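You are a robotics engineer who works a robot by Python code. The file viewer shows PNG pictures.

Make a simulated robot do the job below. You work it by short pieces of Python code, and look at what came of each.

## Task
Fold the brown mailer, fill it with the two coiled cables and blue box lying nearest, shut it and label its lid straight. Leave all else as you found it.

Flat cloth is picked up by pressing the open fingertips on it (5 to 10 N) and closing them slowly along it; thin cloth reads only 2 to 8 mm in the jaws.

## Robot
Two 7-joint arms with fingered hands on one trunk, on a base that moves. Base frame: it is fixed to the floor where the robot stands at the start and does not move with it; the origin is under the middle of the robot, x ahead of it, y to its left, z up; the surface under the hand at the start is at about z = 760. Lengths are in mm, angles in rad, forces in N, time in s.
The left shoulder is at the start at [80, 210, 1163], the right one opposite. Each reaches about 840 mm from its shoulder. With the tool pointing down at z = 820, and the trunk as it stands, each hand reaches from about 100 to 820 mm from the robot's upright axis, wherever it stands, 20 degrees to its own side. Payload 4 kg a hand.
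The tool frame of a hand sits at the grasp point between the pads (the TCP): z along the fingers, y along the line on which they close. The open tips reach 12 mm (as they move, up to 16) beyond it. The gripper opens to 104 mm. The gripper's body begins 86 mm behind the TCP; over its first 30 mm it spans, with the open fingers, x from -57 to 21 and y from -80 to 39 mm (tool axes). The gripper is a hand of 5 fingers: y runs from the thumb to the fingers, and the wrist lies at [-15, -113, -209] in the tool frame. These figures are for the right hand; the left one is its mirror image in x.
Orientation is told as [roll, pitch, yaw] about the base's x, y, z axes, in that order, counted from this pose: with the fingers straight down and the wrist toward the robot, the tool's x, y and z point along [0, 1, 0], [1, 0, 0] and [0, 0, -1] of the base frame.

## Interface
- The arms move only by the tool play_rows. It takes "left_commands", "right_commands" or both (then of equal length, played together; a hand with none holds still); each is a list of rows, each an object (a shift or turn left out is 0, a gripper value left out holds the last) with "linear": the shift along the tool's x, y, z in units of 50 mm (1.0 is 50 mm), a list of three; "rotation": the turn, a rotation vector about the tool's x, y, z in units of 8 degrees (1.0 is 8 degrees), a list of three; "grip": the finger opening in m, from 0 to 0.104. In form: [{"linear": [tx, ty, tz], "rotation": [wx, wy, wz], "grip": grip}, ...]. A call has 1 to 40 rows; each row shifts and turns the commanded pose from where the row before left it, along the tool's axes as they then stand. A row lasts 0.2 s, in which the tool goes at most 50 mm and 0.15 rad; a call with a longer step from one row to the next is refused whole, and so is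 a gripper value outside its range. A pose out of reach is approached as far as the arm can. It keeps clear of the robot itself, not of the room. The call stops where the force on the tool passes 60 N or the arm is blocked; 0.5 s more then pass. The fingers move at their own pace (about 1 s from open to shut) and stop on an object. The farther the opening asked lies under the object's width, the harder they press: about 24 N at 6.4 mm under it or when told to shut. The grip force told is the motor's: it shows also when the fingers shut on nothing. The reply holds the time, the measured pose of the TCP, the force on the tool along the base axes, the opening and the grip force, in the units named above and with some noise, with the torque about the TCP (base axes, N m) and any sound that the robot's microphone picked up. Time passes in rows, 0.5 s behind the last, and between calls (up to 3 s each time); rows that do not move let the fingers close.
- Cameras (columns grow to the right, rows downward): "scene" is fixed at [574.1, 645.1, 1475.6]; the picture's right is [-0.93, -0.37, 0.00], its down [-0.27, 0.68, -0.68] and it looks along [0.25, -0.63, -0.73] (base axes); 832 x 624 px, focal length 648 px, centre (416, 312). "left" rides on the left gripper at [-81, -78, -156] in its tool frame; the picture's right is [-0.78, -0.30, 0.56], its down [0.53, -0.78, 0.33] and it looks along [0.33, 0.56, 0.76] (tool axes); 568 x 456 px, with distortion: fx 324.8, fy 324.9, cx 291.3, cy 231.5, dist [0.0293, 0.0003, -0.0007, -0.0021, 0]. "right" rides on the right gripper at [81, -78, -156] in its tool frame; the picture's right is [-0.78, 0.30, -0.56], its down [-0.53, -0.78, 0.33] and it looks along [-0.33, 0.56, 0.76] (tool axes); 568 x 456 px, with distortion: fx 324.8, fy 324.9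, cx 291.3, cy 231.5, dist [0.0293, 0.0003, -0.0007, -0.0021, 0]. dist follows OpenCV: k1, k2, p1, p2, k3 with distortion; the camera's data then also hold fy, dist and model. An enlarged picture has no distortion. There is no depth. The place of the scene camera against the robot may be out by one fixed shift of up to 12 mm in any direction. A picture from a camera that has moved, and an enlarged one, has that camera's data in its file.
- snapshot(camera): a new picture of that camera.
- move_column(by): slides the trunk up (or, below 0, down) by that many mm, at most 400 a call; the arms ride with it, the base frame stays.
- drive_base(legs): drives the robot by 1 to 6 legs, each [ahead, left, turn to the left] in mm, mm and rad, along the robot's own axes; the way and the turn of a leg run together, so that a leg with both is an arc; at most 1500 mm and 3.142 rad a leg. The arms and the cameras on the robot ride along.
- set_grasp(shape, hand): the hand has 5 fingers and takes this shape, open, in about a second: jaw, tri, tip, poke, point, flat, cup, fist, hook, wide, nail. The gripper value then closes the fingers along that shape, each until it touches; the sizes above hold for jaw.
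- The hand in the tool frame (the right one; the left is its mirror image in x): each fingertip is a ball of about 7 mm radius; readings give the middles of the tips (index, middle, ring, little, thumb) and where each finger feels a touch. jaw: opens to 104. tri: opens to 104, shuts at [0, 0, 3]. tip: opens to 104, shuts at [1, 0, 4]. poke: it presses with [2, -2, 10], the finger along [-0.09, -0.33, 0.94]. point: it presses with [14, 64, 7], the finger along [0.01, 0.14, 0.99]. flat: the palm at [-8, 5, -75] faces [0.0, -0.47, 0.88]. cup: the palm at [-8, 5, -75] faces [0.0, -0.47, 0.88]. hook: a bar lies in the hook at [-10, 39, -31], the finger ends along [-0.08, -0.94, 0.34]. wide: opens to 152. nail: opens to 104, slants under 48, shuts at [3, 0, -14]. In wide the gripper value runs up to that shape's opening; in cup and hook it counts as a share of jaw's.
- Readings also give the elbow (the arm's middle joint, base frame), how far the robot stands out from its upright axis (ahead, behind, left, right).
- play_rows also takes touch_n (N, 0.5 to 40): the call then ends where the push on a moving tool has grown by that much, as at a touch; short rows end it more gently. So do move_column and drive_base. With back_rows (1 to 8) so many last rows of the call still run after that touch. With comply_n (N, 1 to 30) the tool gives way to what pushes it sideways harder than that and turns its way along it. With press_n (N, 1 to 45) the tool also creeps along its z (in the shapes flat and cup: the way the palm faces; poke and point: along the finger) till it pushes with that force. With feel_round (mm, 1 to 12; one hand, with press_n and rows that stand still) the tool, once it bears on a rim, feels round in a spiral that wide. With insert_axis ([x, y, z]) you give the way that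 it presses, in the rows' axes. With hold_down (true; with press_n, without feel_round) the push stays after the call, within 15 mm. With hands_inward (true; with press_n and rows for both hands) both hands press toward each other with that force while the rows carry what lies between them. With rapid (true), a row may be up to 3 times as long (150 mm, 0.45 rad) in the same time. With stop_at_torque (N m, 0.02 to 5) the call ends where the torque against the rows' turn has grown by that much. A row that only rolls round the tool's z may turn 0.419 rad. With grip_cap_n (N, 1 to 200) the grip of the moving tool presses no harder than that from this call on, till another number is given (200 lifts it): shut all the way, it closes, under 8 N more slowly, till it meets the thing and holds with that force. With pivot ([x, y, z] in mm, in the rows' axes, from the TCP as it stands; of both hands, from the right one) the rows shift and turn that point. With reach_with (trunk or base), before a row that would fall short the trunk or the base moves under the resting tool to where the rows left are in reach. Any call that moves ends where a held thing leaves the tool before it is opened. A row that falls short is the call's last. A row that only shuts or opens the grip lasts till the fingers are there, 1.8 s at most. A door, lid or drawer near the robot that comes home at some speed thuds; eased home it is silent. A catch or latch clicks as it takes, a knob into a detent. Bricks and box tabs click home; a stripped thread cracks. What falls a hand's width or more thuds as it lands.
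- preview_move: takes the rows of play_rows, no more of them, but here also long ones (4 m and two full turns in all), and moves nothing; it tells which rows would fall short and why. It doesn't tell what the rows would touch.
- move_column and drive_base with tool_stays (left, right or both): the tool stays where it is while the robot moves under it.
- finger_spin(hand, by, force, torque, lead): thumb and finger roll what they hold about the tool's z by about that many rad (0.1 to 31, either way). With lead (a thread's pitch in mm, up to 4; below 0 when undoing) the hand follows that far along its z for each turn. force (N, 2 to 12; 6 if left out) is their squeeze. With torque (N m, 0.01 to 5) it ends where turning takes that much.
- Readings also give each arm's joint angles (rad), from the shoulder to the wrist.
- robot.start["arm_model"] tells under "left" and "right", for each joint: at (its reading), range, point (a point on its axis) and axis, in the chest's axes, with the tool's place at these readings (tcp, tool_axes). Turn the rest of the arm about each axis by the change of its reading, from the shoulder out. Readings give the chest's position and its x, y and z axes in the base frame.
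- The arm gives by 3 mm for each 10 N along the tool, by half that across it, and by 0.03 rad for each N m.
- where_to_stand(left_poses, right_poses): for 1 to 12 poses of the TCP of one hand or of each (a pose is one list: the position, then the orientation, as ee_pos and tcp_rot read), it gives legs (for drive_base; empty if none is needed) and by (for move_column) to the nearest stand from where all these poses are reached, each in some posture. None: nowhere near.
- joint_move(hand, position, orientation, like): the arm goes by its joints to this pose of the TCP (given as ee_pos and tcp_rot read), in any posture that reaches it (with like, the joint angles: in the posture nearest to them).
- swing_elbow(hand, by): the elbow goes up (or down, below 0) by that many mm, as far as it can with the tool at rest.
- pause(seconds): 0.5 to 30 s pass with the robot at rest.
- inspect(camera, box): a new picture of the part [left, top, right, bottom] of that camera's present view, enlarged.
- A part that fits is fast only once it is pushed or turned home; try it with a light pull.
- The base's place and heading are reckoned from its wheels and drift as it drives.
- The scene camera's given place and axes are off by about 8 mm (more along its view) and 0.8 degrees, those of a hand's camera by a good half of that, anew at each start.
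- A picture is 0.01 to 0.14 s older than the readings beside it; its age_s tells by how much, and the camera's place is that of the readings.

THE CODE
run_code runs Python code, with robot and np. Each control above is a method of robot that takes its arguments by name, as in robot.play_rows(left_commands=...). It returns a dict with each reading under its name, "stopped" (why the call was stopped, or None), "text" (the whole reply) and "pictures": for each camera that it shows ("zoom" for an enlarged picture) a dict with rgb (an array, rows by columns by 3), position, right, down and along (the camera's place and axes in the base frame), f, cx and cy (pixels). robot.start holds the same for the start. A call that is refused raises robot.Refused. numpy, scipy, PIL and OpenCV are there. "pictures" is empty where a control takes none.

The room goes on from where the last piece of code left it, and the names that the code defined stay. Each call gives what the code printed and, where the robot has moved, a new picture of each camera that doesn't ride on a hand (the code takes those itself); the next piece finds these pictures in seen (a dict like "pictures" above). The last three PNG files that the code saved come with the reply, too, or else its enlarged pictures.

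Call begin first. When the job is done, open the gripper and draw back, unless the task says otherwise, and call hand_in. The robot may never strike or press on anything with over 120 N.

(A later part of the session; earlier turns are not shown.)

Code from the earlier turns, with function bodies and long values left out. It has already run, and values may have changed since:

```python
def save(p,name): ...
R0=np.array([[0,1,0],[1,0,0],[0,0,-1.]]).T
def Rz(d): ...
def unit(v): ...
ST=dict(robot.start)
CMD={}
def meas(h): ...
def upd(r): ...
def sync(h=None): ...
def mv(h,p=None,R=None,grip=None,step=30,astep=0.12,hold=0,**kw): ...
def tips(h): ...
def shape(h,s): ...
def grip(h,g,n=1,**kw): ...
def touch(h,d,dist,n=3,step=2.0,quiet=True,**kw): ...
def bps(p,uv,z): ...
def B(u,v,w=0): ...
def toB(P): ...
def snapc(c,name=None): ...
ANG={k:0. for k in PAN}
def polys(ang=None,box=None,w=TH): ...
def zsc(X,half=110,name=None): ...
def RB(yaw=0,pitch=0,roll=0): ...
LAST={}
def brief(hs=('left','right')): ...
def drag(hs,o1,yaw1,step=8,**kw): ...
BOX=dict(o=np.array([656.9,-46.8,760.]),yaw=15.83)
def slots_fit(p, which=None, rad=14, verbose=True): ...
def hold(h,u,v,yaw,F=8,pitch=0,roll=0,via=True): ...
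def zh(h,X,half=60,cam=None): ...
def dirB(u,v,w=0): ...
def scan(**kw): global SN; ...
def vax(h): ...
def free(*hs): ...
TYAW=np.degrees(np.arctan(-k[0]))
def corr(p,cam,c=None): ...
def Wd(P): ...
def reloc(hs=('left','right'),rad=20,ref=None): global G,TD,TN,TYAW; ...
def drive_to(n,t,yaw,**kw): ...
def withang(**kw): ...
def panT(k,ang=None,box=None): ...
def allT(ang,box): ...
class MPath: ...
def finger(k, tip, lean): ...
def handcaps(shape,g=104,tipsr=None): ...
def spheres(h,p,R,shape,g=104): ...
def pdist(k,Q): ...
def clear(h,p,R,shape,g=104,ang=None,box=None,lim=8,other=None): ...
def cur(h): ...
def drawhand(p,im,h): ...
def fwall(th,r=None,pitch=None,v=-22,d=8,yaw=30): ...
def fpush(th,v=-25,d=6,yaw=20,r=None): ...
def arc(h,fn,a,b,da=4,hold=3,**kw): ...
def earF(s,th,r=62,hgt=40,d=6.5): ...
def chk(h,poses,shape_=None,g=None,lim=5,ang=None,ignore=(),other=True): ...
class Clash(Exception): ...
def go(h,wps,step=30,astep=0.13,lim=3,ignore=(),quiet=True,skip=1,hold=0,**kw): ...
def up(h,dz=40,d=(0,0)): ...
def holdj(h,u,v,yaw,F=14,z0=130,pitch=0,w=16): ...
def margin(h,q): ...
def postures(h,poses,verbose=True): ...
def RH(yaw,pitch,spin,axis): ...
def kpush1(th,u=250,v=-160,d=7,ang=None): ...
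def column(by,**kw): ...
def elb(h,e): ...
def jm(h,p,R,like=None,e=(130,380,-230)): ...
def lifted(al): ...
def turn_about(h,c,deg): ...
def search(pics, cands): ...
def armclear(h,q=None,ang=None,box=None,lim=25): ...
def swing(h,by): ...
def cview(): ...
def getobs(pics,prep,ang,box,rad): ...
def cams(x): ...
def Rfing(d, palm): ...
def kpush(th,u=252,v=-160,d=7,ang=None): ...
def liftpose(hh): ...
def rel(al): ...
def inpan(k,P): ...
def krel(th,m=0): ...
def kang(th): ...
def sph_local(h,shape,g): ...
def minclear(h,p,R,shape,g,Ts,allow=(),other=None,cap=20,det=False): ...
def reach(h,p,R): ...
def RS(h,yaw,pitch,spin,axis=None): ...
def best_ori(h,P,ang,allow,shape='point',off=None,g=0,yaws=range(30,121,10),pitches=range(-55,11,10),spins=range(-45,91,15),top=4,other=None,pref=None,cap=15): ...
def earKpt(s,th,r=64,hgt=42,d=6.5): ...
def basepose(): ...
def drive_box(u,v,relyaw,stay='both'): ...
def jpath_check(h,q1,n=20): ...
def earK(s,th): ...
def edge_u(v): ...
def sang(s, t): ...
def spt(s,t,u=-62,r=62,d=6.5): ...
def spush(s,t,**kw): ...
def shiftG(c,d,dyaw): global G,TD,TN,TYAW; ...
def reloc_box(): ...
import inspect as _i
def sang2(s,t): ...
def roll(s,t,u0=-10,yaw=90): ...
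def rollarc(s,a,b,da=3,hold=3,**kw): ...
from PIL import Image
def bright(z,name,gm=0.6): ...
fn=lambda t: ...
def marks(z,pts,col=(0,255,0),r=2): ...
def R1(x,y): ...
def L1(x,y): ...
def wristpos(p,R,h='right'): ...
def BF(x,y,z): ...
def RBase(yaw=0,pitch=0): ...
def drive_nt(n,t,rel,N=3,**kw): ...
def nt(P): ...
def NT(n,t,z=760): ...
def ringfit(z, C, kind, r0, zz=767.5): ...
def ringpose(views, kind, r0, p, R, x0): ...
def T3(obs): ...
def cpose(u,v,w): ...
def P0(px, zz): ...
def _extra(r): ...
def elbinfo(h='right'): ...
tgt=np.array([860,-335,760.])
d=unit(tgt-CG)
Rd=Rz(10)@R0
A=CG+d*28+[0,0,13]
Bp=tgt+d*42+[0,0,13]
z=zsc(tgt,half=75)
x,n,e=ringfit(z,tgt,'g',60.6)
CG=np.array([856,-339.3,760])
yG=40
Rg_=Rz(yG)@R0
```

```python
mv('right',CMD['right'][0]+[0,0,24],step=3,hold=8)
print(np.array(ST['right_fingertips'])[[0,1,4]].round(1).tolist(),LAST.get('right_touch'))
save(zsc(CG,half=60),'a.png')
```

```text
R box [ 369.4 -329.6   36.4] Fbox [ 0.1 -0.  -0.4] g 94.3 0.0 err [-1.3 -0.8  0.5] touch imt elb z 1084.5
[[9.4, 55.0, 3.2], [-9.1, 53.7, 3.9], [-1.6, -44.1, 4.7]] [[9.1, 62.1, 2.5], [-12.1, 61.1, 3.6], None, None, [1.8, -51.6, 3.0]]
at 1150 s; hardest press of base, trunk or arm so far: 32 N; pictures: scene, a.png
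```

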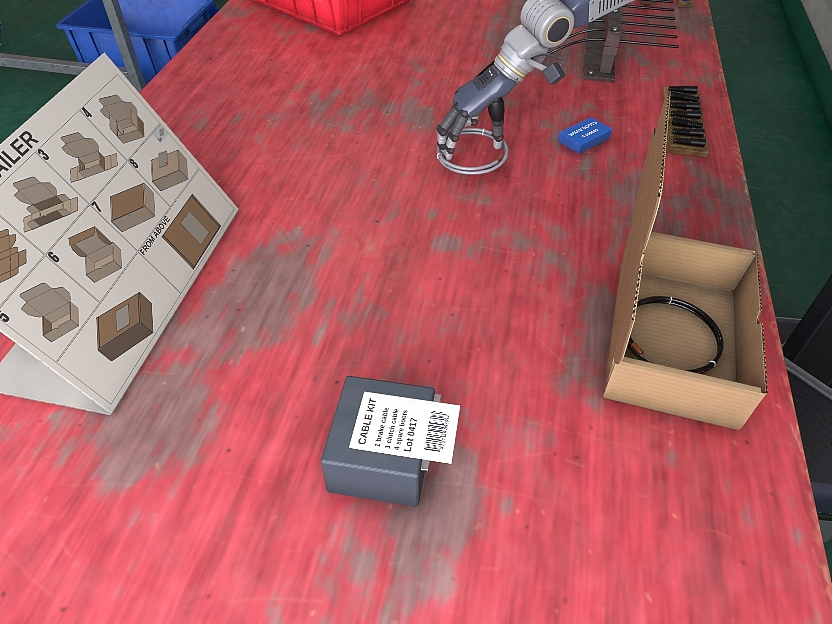

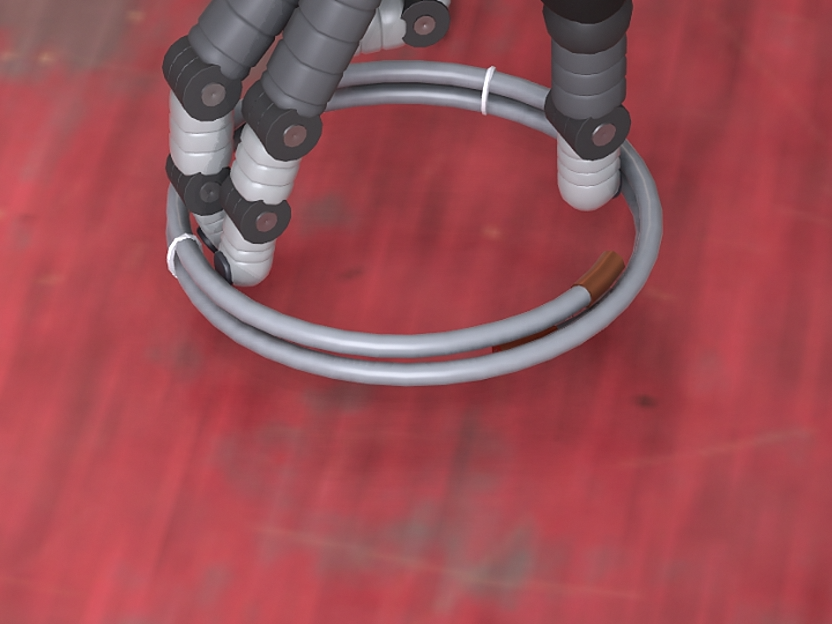

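```python
v0=snapc('right'); upd(robot.pause(seconds=4)); v1=snapc('right')
print(np.abs(v0['rgb'].astype(float)-v1['rgb']).mean(),np.array(ST['right_fingertips'])[[0,1,4]].round(1).tolist())
go('right',[(B(240,-330,55),RB(40,0))],step=10,astep=0.05,hold=1); elbinfo()
column(160,tool_stays='right'); elbinfo(); brief(['right'])
v2=snapc('right')
Image.fromarray(np.hstack([v0['rgb'],v1['rgb'],v2['rgb']])).save('a.png')
```

```text
11.852678939131867 [[8.8, 51.5, 5.3], [-8.1, 52.4, 4.2], [0.1, -47.8, 4.2]]
  right q [1.735, 1.443, -1.866, 1.752, 1.082, -0.714, 0.497] elbow [ 119. -806.] 1102 chest 1133 reach 356
None [108.5, -484.4, 1293.5]
  right q [1.677, 1.089, -2.059, 1.417, 0.759, -0.464, 0.511] elbow [ 114. -773.] 1162 chest 1294 reach 432
R box [ 239.2 -331.3   55.6] Fbox [0.6 0.6 0. ] g 94.8 0.1 err [0. 0. 0.] touch imt elb z 1161.6
at 1161 s; hardest press of base, trunk or arm so far: 32 N; pictures: scene, a.png
```

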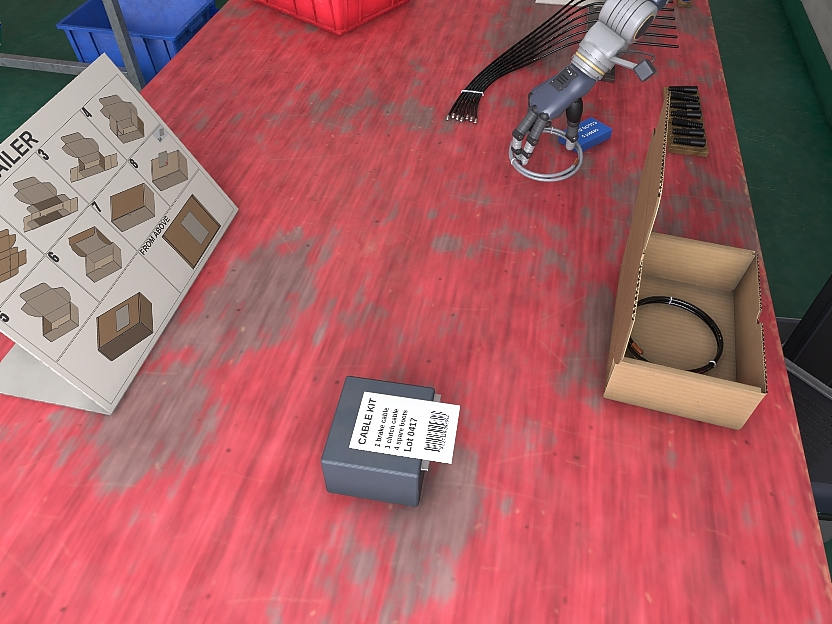

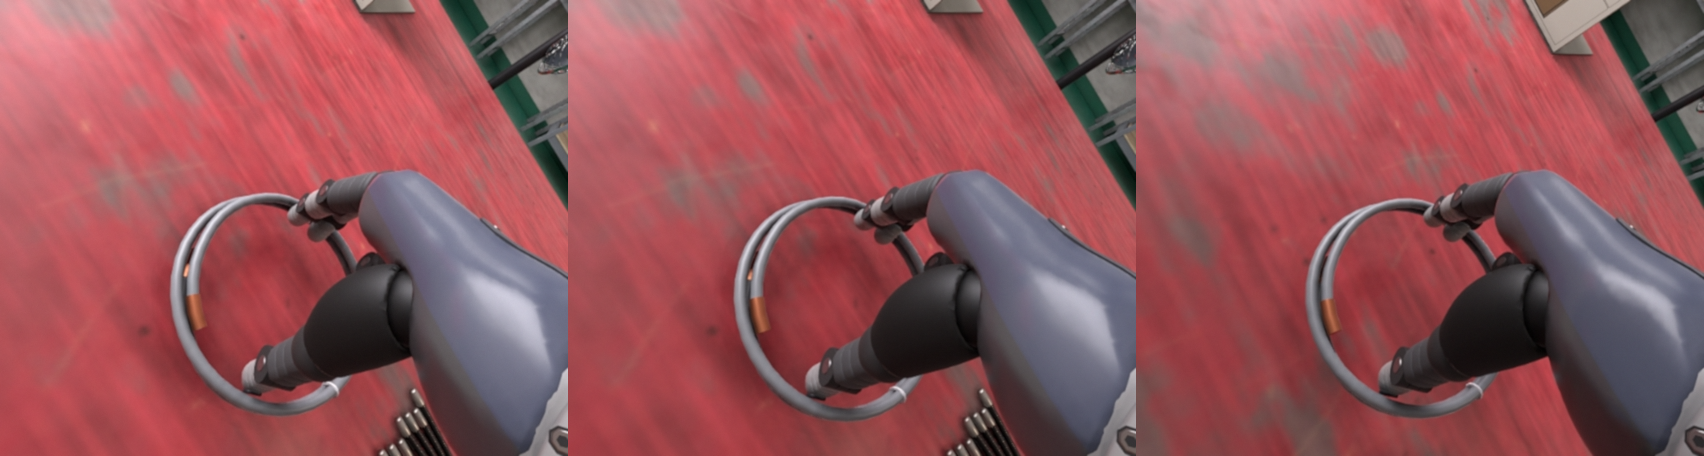

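```python
Rp=RB(78,0)
go('right',[(B(70,-310,60),RB(55,0)),(B(-10,-250,70),RB(70,0))],step=12,astep=0.05); elbinfo(); brief(['right'])
go('right',[(B(-10,-225,108),Rp),(B(-4,0,108),Rp)],step=12,astep=0.05,hold=1); elbinfo()
go('right',[(B(4,-2,48),Rp)],step=8,hold=3,lim=2); brief(['right'])
z=zsc(B(0,0,30),half=100); save(z,'a.png'); save(snapc('right'),'b.png')
x,n,e=ringfit(z,B(4,0,0),'g',60.6,zz=760+48-3); print(toB([x[0],x[1],760]),x[2],n,e)
```

```text
right q [1.663, 1.052, -2.466, 1.953, 0.101, -0.599, 0.89] elbow [ 122. -767.] 1160 chest 1295 reach 304
R box [ -10.6 -250.4   72.3] Fbox [-0.1  0.2 -0.9] g 94.6 0.1 err [-0.5 -0.4  2.3] touch imt elb z 1159.7
  right q [0.641, 1.136, -1.89, 1.426, 0.665, -0.702, 0.831] elbow [ 211. -520.] 1173 chest 1295 reach 431
R box [ 2.5 -3.6 49.7] Fbox [ 0.3 -0.1 -0.4] g 94.4 0.1 err [-1.3 -1.7  1.7] touch imt elb z 1147.2
[4.7  9.39 0.  ] 52.185833150483795 26 0.7334400280167443
at 1175 s; hardest press of base, trunk or arm so far: 32 N; pictures: scene, a.png, b.png
```

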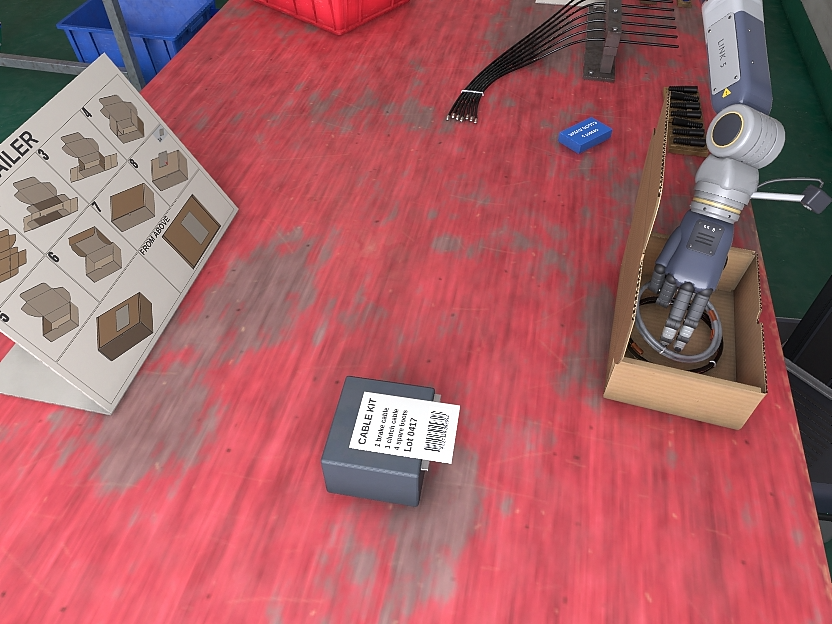

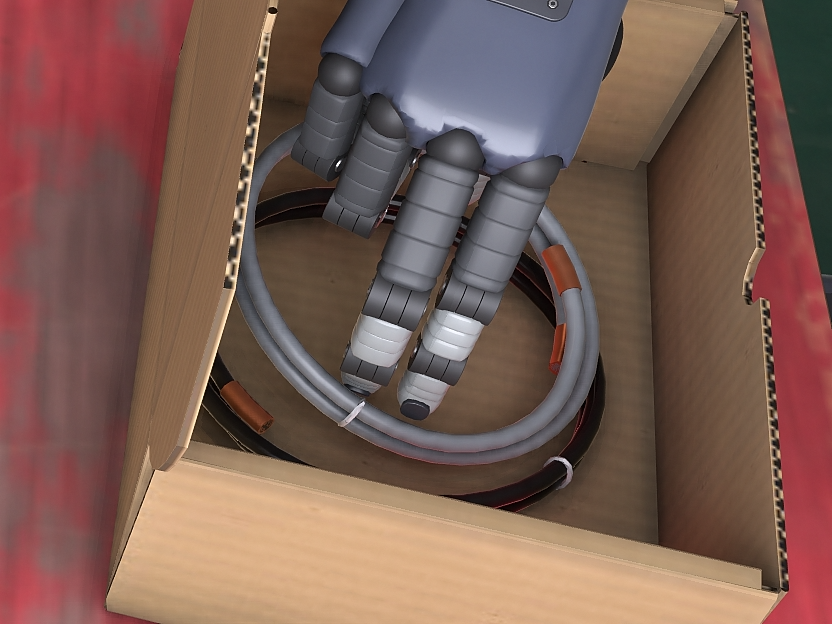

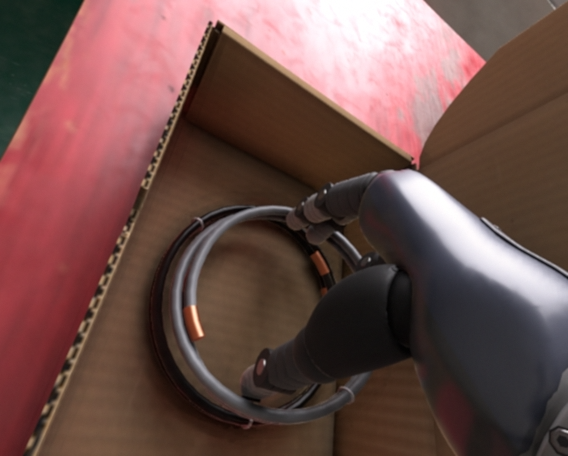

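```python
mv('right',B(7,-1,40),step=4,hold=2)
touch('right',[0,0,-1],20,n=1.5,step=1.2); brief(['right'])
grip('right',82,n=2,quiet=True); grip('right',60,n=3)
mv('right',CMD['right'][0]+dirB(-6,0,100),step=10,quiet=True)
go('right',[(B(-20,-200,150),Rp)],step=20); elbinfo()
z=zsc(B(0,0,30),half=100); save(z,'a.png'); save(zh('right',B(0,0,20),half=130),'b.png')
x,n,e=ringfit(z,B(4,0,0),'g',60.6,zz=760+25); print(toB([x[0],x[1],760]),x[2],n,e)
```

```text
R box [ 4.5 -2.5 41.4] Fbox [ 0.2  0.2 -0.7] g 95.4 0.0 err [-2.3 -1.7  1.4] touch imt elb z 1140.6
  STOP: stopped in row 6 (right hand): the force on the tool changed by as much as was asked; the 
R box [ 4.2 -2.8 39.1] Fbox [-0.3 -0.2 -1.8] g 95.0 0.0 err [0. 0. 0.] touch imt elb z 1143.1
R box [ 4.6 -2.6 39.3] Fbox [ 0.  -0.1  0.2] g 59.9 0.2 err [0.4 0.3 0.2] touch - elb z 1143.1
  right q [1.374, 1.234, -2.234, 2.086, 0.407, -0.71, 0.855] elbow [ 183. -719.] 1208 chest 1296 reach 271
[12.15 -3.85  0.  ] 59.54255768449198 47 0.36525823307347594
at 1185 s; hardest press of base, trunk or arm so far: 32 N; pictures: scene, a.png, b.png
```

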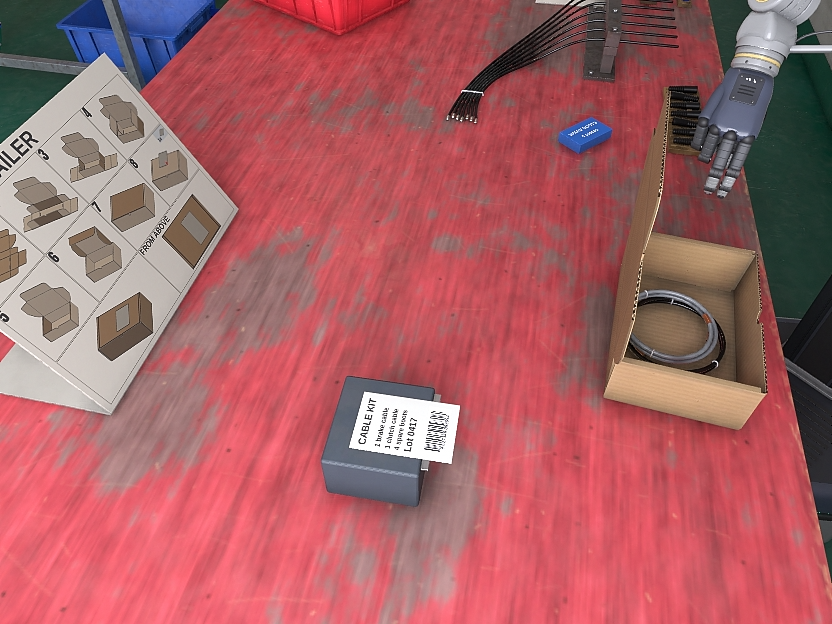

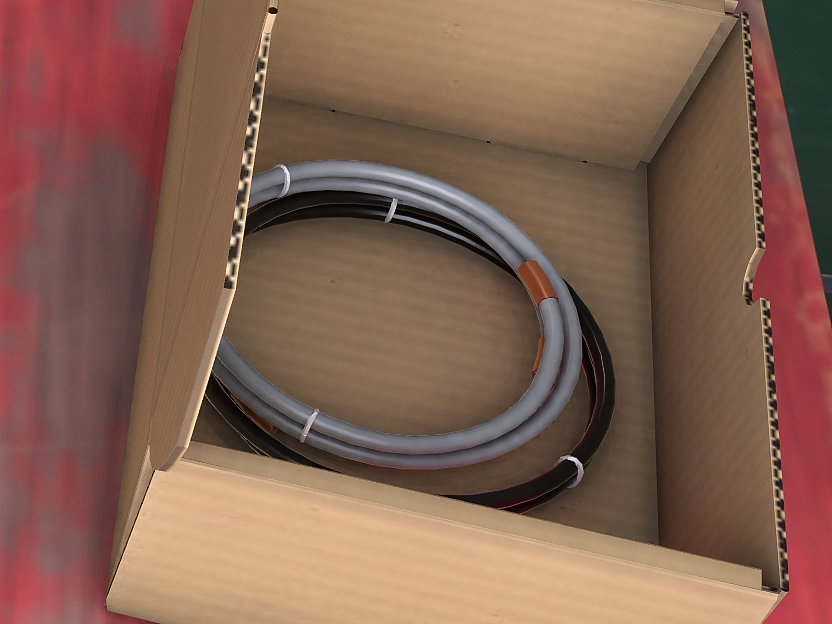

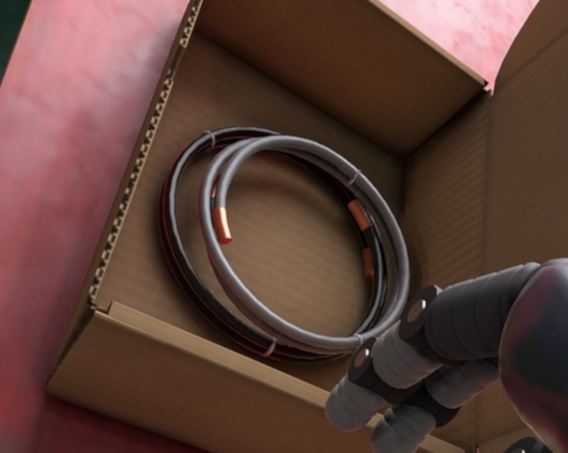

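```python
grip('right',76,quiet=True)
go('right',[(B(-10,-290,140),RB(55,0)),(B(90,-380,130),RB(20,0))],step=20); elbinfo()
go('right',[(np.array([690,-497,860.]),Rz(-25)@R0)],step=20,hold=2); elbinfo()
z=zsc(np.array([690,-500,775.]),half=40); save(z,'a.png')
zr=zh('right',np.array([690,-500,780.]),half=120); Image.fromarray(zr['rgb']).resize((1136,912)).save('b.png')
```

```text
right q [1.765, 1.433, -2.532, 2.11, -0.026, -0.897, 1.85] elbow [ 116. -807.] 1275 chest 1300 reach 262
  ! right off by [ 3.3  1.5 -2.9]
  right q [1.737, 1.3, -2.309, 1.77, 0.394, -1.206, 2.131] elbow [ 120. -800.] 1232 chest 1301 reach 352
at 1191 s; hardest press of base, trunk or arm so far: 32 N; pictures: scene, a.png, b.png
```

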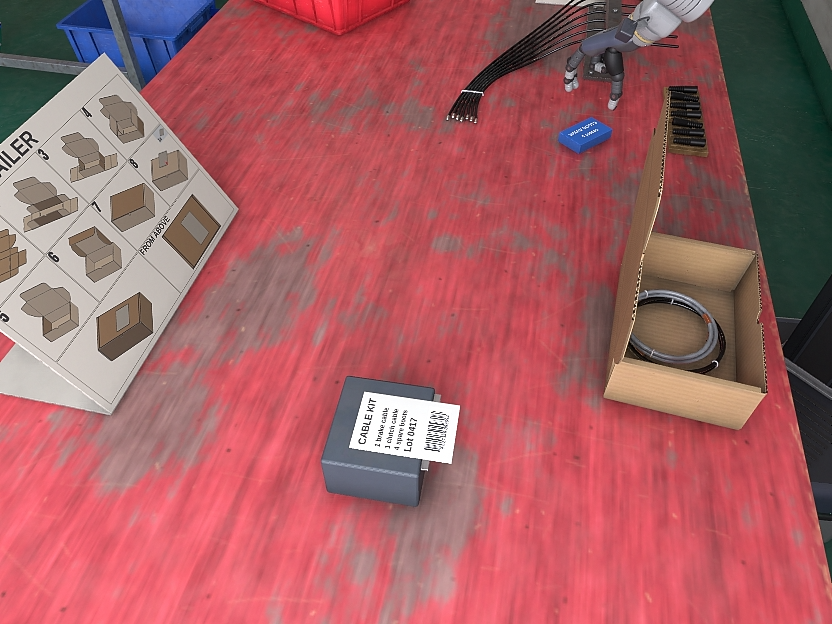

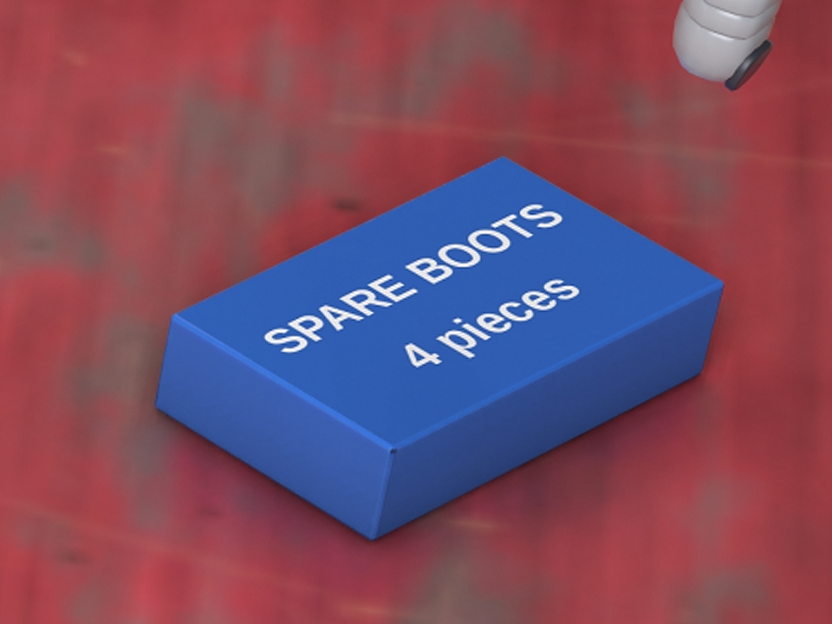

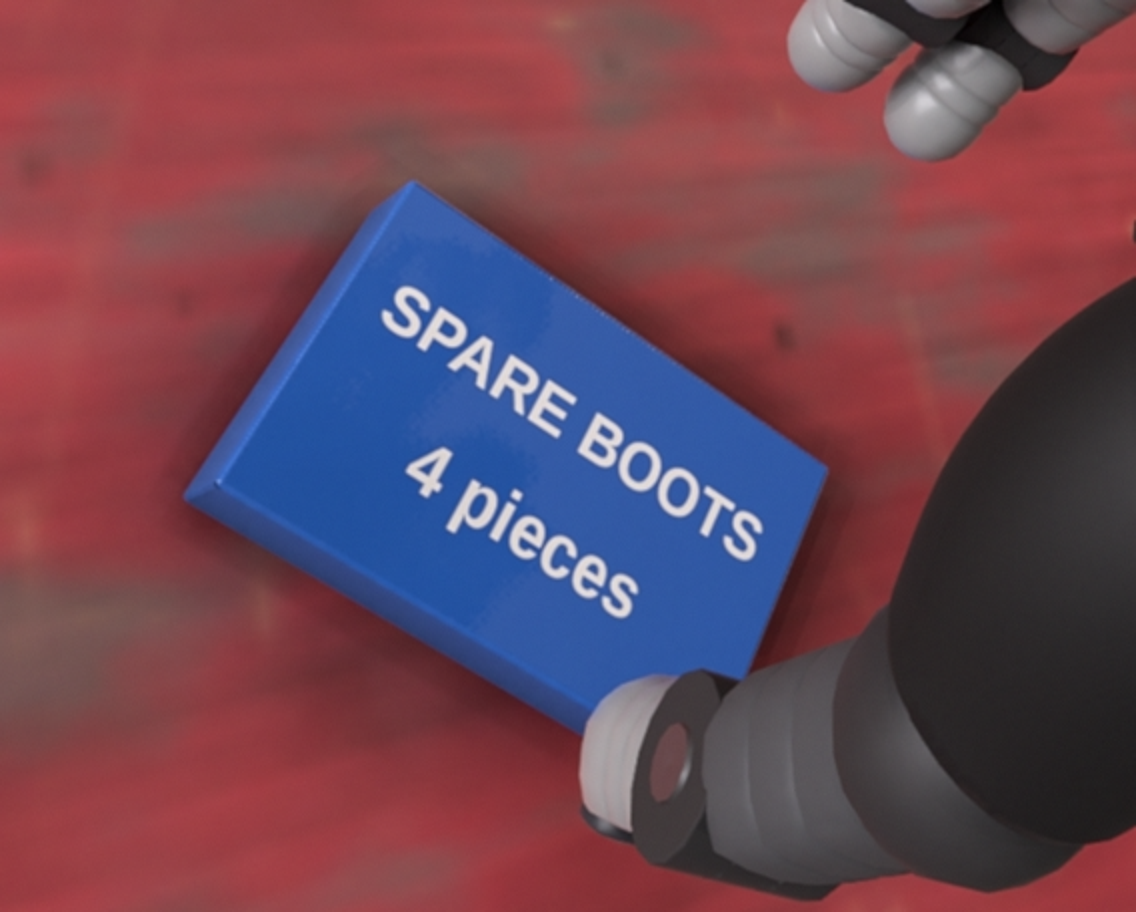

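```python
c=bps(zr,np.array([[413,182],[828,468],[217,484]])/2.,780); c2=bps(z,np.array([[175,315],[502,155],[393,451],[724,282]],float),780)
print(c,c2)
Cb=(c[1]+c[2])/2; yl=np.degrees(np.arctan2(*(c[0]-c[1])[1::-1])); print(Cb,c2.mean(0),yl,np.linalg.norm(c[0]-c[1]),np.linalg.norm(c[0]-c[2]))
Rb=Rz(yl-90)@R0; Pb=Cb*[1,1,0]+[0,0,775]
go('right',[(Pb+[0,0,40],Rb)],step=15,hold=3)
e=meas('right')[0]-CMD['right'][0]; print(e)
mv('right',Pb-e*[1,1,0],Rb,step=8,hold=3); elbinfo()
grip('right',0,n=4,grip_cap_n=10); print(LAST.get('right_touch'))
p,R=meas('right'); bT=(Cb*[1,1,0]+[0,0,770]-p)@R; print(bT)
sync('right'); mv('right',CMD['right'][0]+[0,0,50],step=8,hold=2)
save(zh('right',CMD['right'][0],half=140),'a.png')
```

```text
[[ 732.95 -473.01  780.  ]
 [ 688.76 -550.77  780.  ]
 [ 685.55 -446.33  780.  ]] [[ 731.12 -473.55  780.  ]
 [ 687.85 -550.78  780.  ]
 [ 684.26 -446.09  780.  ]
 [ 640.61 -523.94  780.  ]]
[ 687.16 -498.55  780.  ] [ 685.96 -498.59  780.  ] 60.386437526318744 89.43964139994216 54.396826176928094
[ 2.24  1.35 -1.1 ]
R box [ 184.1 -470.7   13. ] Fbox [-0.2 -0.1 -0.2] g 76.1 0.1 err [ 2.6  0.6 -2. ] touch - elb z 1168.8
  right q [1.702, 1.072, -2.363, 1.508, 0.262, -1.154, 2.218] elbow [ 112. -776.] 1169 chest 1301 reach 411
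R box [ 184.2 -470.7   13.1] Fbox [ 0.  -0.1  0.3] g 48.2 9.9 err [ 2.7  0.6 -1.9] touch imt elb z 1168.8
[[8.8, 24.3, 4.1], [-9.2, 24.3, 4.0], None, None, [-0.5, -29.9, 3.0]]
[ 0.43 -0.75  3.1 ]
R box [ 183.7 -469.6   63.8] Fbox [-0.5  0.   0. ] g 48.0 10.2 err [-0.6  1.   0.7] touch imt elb z 1194.5
at 1199 s; hardest press of base, trunk or arm so far: 32 N; pictures: scene, a.png
```

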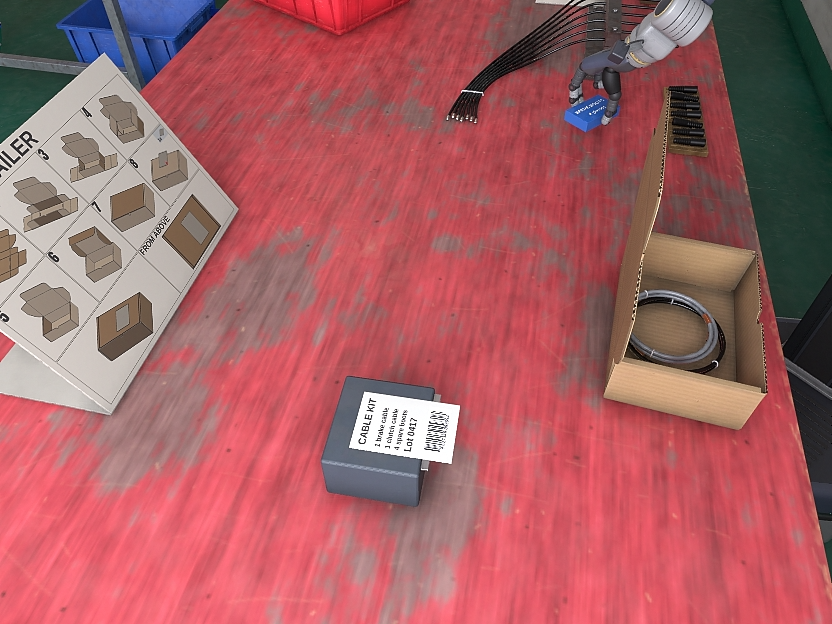

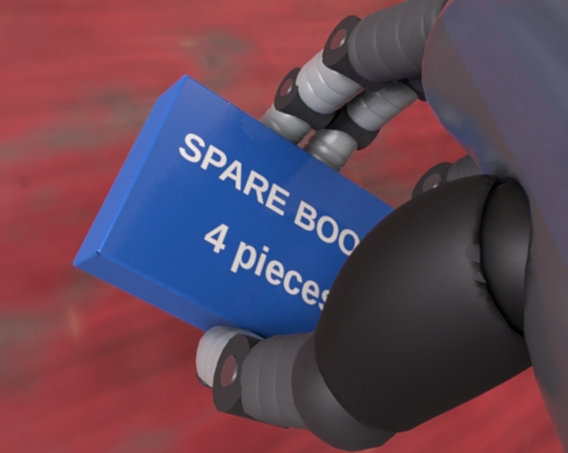

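```python
Rp=RB(8,0); bT=np.array([0.4,-2.8,3.])
def bpose(u,v,w): return (B(u,v,w)-Rp@bT,Rp)
go('right',[(B(90,-380,110),RB(0,0)),(B(-5,-270,115),RB(20,0))],step=18,astep=0.08); elbinfo()
print(armclear('right'))
go('right',[bpose(-8,-120,115),bpose(-2,-3,112)],step=18,astep=0.08,hold=1); elbinfo(); print(armclear('right'))
go('right',[bpose(10,-3,50)],step=10,hold=3); brief(['right'])
z=zsc(B(0,0,30),half=100); save(z,'a.png'); save(zh('right',B(0,0,20),half=170),'b.png')
```

```text
right q [1.323, 1.021, -2.436, 2.129, -0.009, -1.497, 1.937] elbow [ 172. -694.] 1152 chest 1296 reach 258
{}
  right q [0.223, 0.892, -1.412, 1.208, 0.253, -1.613, 1.813] elbow [ 135. -444.] 1103 chest 1295 reach 473
{}
R box [12.8 -1.6 52.8] Fbox [ 0.1 -0.1 -0.5] g 46.8 10.1 err [-0.2  1.4 -0.2] touch imt elb z 1092.7
at 1210 s; hardest press of base, trunk or arm so far: 32 N; pictures: scene, a.png, b.png
```

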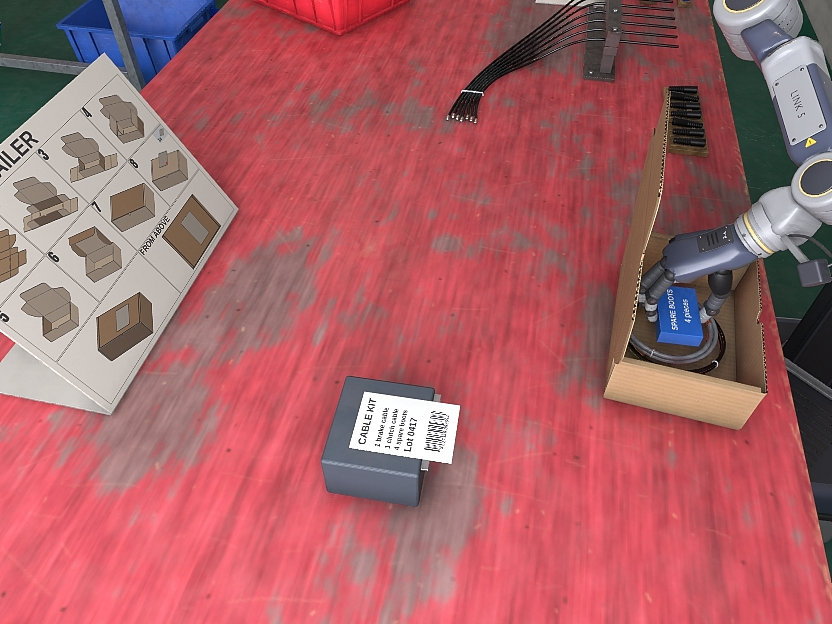

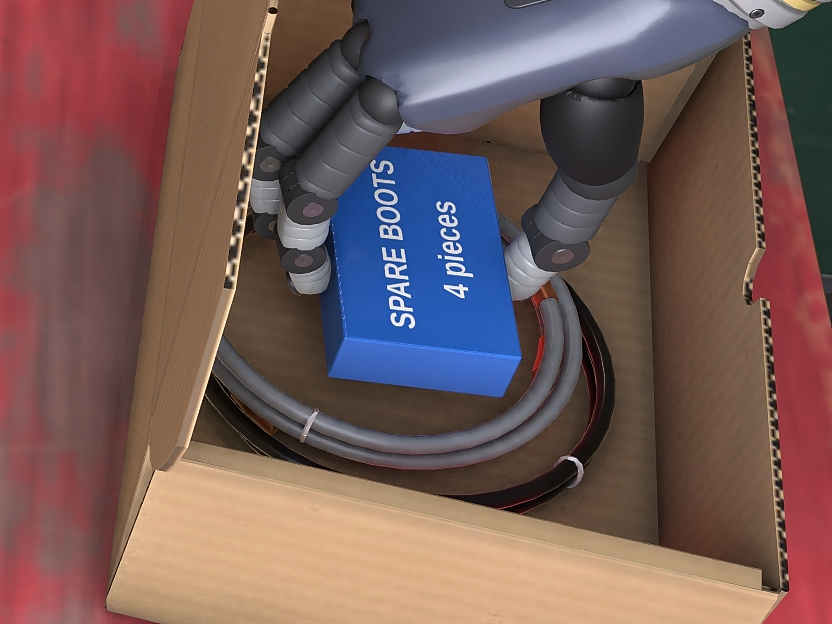

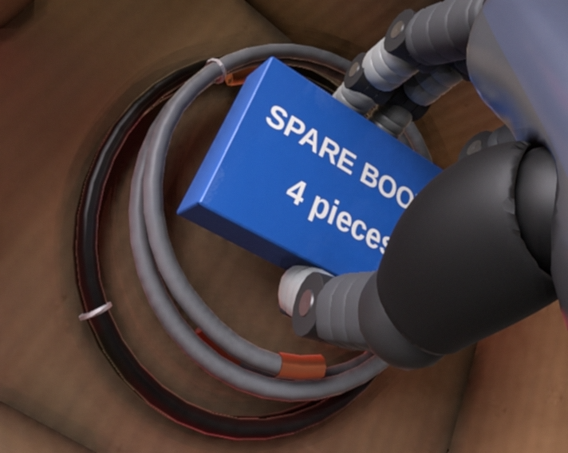

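```python
mv('right',CMD['right'][0]+dirB(1,-2,-8),step=4,hold=1,quiet=True)
touch('right',[0,0,-1],32,n=2.5,step=1.5); brief(['right'])
z=zsc(B(0,0,30),half=100); save(z,'a.png'); save(zh('right',B(0,0,20),half=170),'b.png')
```

```text
STOP: stopped in row 21 (right hand): the force on the tool changed by as much as was asked; the
R box [13.8 -3.5 15.3] Fbox [ 0.1  0.4 -0.2] g 46.8 9.6 err [0. 0. 0.] touch imt elb z 1087.0
at 1215 s; hardest press of base, trunk or arm so far: 32 N; pictures: scene, a.png, b.png
```

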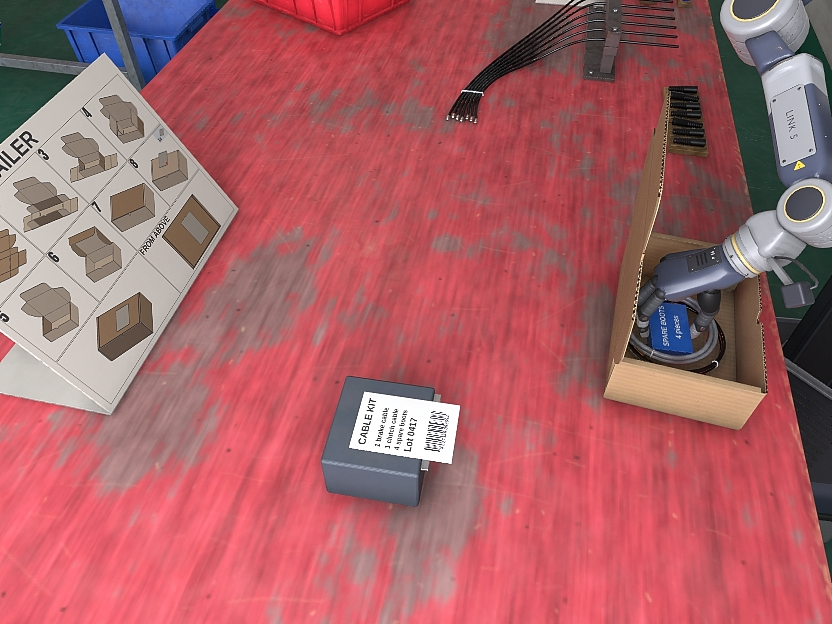

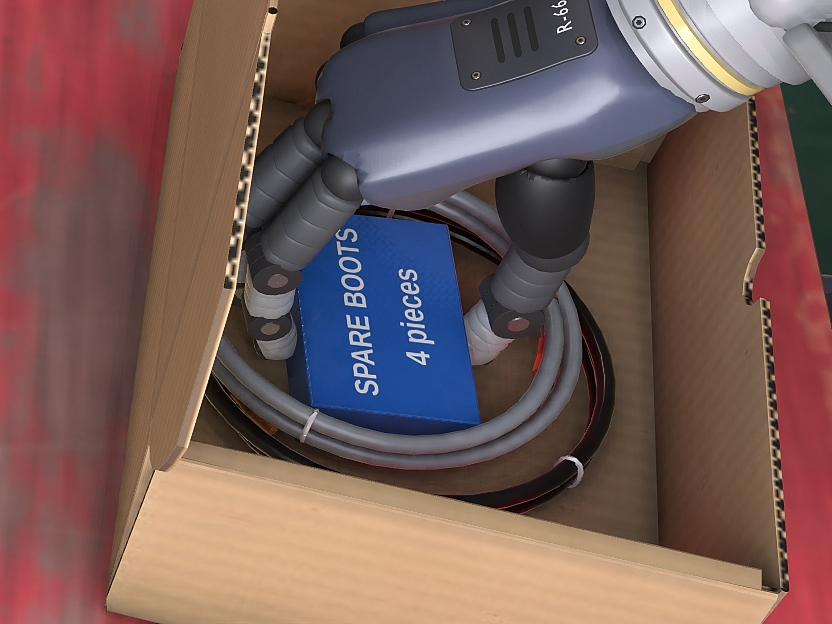

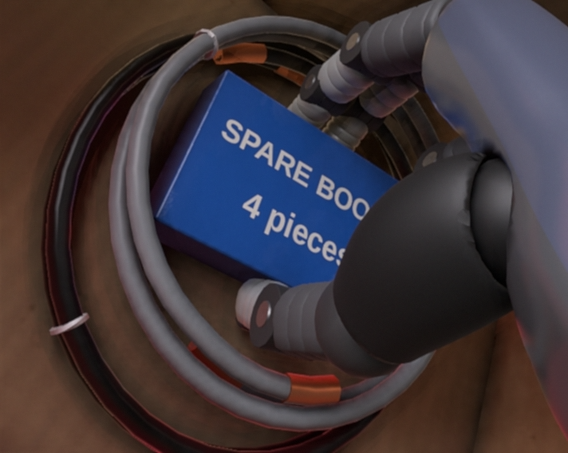

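```python
grip('right',60,n=3,grip_cap_n=200)
mv('right',CMD['right'][0]+dirB(-3,0,45),step=8,quiet=True)
go('right',[(B(-10,-10,125),None),(B(-60,-150,150),RB(25,0))],step=18,hold=1); elbinfo()
look('x y yaw F K lid Sl Sr T Dl Dr',c=B(0,0,60),half=130)
```

```text
R box [13.8 -4.4 16.8] Fbox [-0.1  0.2 -0. ] g 60.8 0.0 err [ 0.1 -0.9  1.5] touch - elb z 1085.1
  right q [0.798, 0.794, -1.923, 1.979, 0.098, -1.77, 1.751] elbow [ 159. -572.] 1092 chest 1296 reach 298
fit {'x': 457.1, 'y': -50.5, 'yaw': 5.9, 'F': 85.5, 'K': 82.5, 'lid': 6.9, 'Sl': 90.9, 'Sr': 88.9, 'T': -0.6, 'Dl': 3.6, 'Dr': 3.2} n 947 med 0.59
at 1222 s; hardest press of base, trunk or arm so far: 32 N; pictures: scene, a.png, b.png
```

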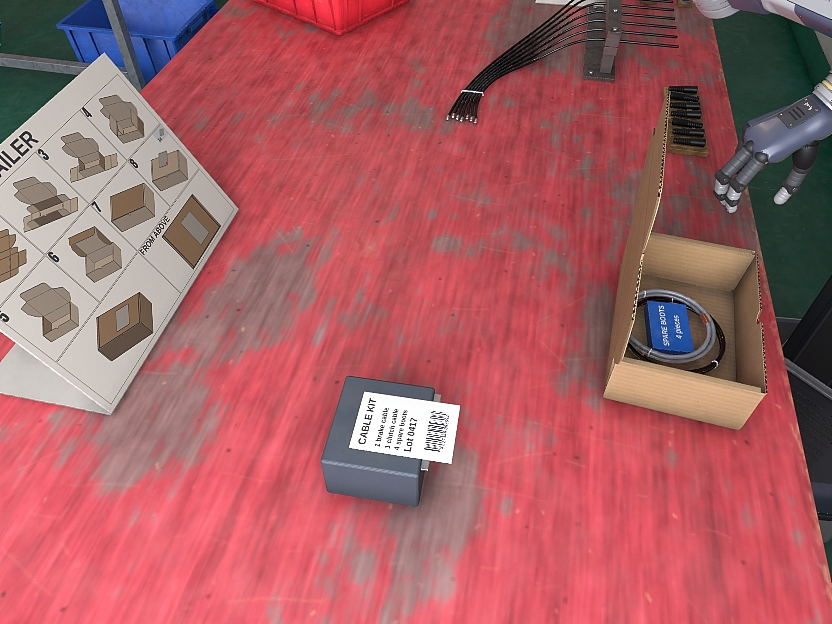

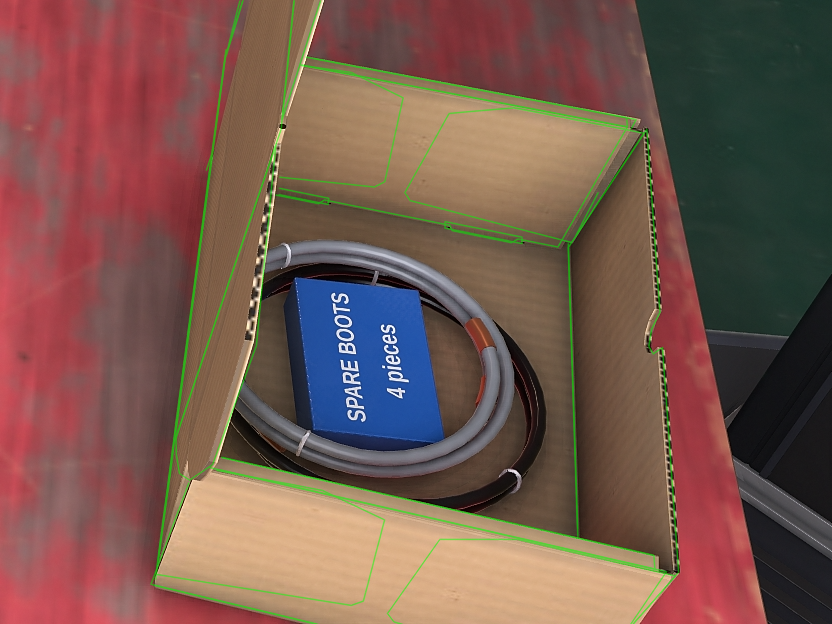

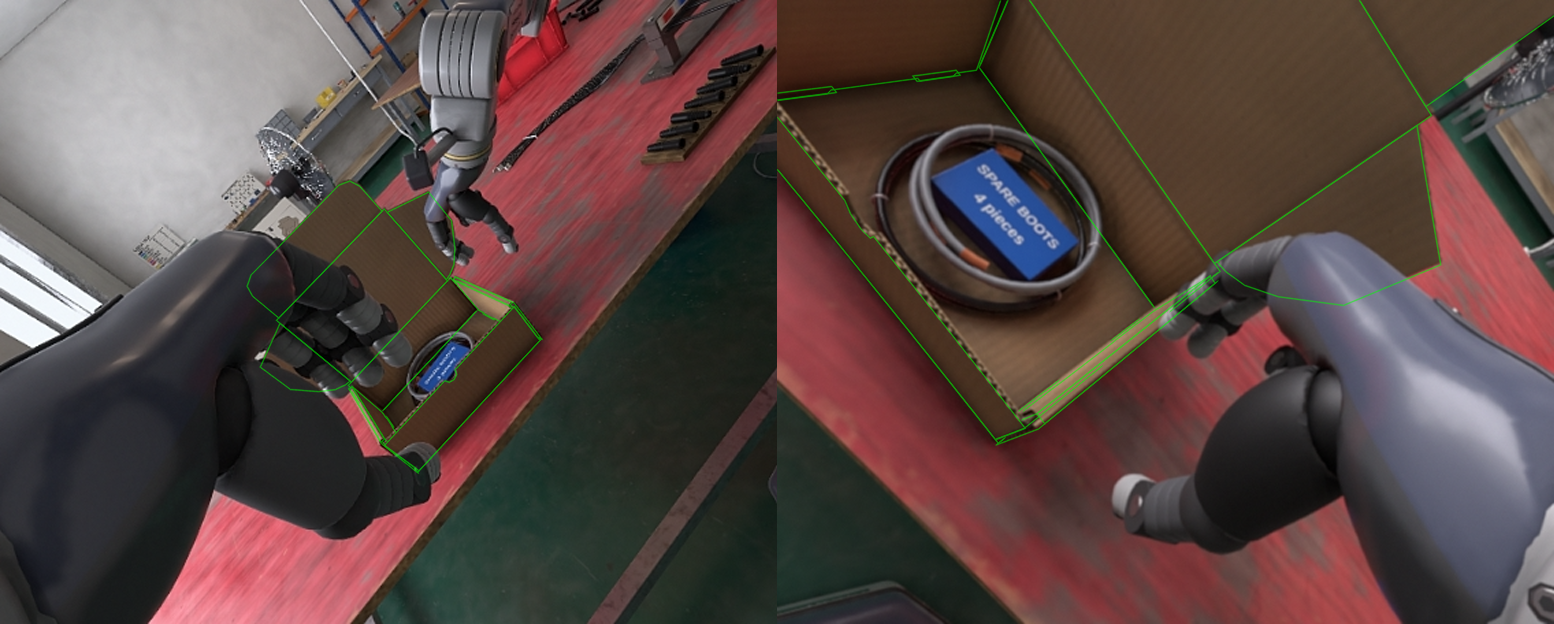

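```python
ANG.update(K=86.3,lid=1.7,T=0,Dl=1,Dr=1)
go('right',[(BF(340,-250,960),RBase(0,-5))],step=20); elbinfo(); elbinfo('left')
g=nt(B(-500,0)); print(g,BOX['yaw']-TYAW)
drive_nt(g[0],g[1],BOX['yaw']-TYAW,N=4)
print(toB(ST['right_ee_pos']),toB(ST['left_ee_pos']))
reloc(rad=30)
ps=look('x y yaw',c=B(20,0,100),half=200,rads=(12,6,3))
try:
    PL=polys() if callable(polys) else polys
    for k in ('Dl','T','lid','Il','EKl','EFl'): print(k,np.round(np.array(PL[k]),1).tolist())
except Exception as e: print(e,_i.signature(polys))
```

```text
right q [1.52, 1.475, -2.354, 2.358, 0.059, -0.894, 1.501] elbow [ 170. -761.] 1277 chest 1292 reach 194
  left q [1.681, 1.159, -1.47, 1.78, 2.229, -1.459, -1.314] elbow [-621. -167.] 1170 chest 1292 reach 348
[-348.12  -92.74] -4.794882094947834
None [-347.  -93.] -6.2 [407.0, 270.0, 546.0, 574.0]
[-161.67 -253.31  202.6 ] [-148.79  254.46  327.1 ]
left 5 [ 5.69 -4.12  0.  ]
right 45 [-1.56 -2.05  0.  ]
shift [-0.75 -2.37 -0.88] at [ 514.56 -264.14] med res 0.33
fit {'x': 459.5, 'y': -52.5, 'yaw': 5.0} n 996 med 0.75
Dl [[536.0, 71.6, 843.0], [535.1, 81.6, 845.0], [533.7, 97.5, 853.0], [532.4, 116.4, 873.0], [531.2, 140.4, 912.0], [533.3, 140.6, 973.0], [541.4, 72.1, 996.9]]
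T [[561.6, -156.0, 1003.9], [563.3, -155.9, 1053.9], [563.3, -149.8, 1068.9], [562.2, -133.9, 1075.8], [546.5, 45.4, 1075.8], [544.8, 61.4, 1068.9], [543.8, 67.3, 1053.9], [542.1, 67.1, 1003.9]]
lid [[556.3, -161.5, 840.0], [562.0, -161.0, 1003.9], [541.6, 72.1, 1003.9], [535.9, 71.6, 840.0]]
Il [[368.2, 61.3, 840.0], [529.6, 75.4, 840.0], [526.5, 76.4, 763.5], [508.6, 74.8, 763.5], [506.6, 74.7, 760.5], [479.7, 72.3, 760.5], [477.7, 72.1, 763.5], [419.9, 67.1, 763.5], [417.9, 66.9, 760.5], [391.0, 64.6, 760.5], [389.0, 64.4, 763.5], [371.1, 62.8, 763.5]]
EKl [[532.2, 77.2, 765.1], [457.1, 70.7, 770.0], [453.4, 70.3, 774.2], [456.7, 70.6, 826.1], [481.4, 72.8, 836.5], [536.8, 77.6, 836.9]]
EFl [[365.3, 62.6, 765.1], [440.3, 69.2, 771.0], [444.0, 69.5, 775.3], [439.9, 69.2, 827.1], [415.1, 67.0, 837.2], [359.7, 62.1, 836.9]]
at 1228 s; hardest press of base, trunk or arm so far: 32 N; pictures: scene, a.png, b.png
```

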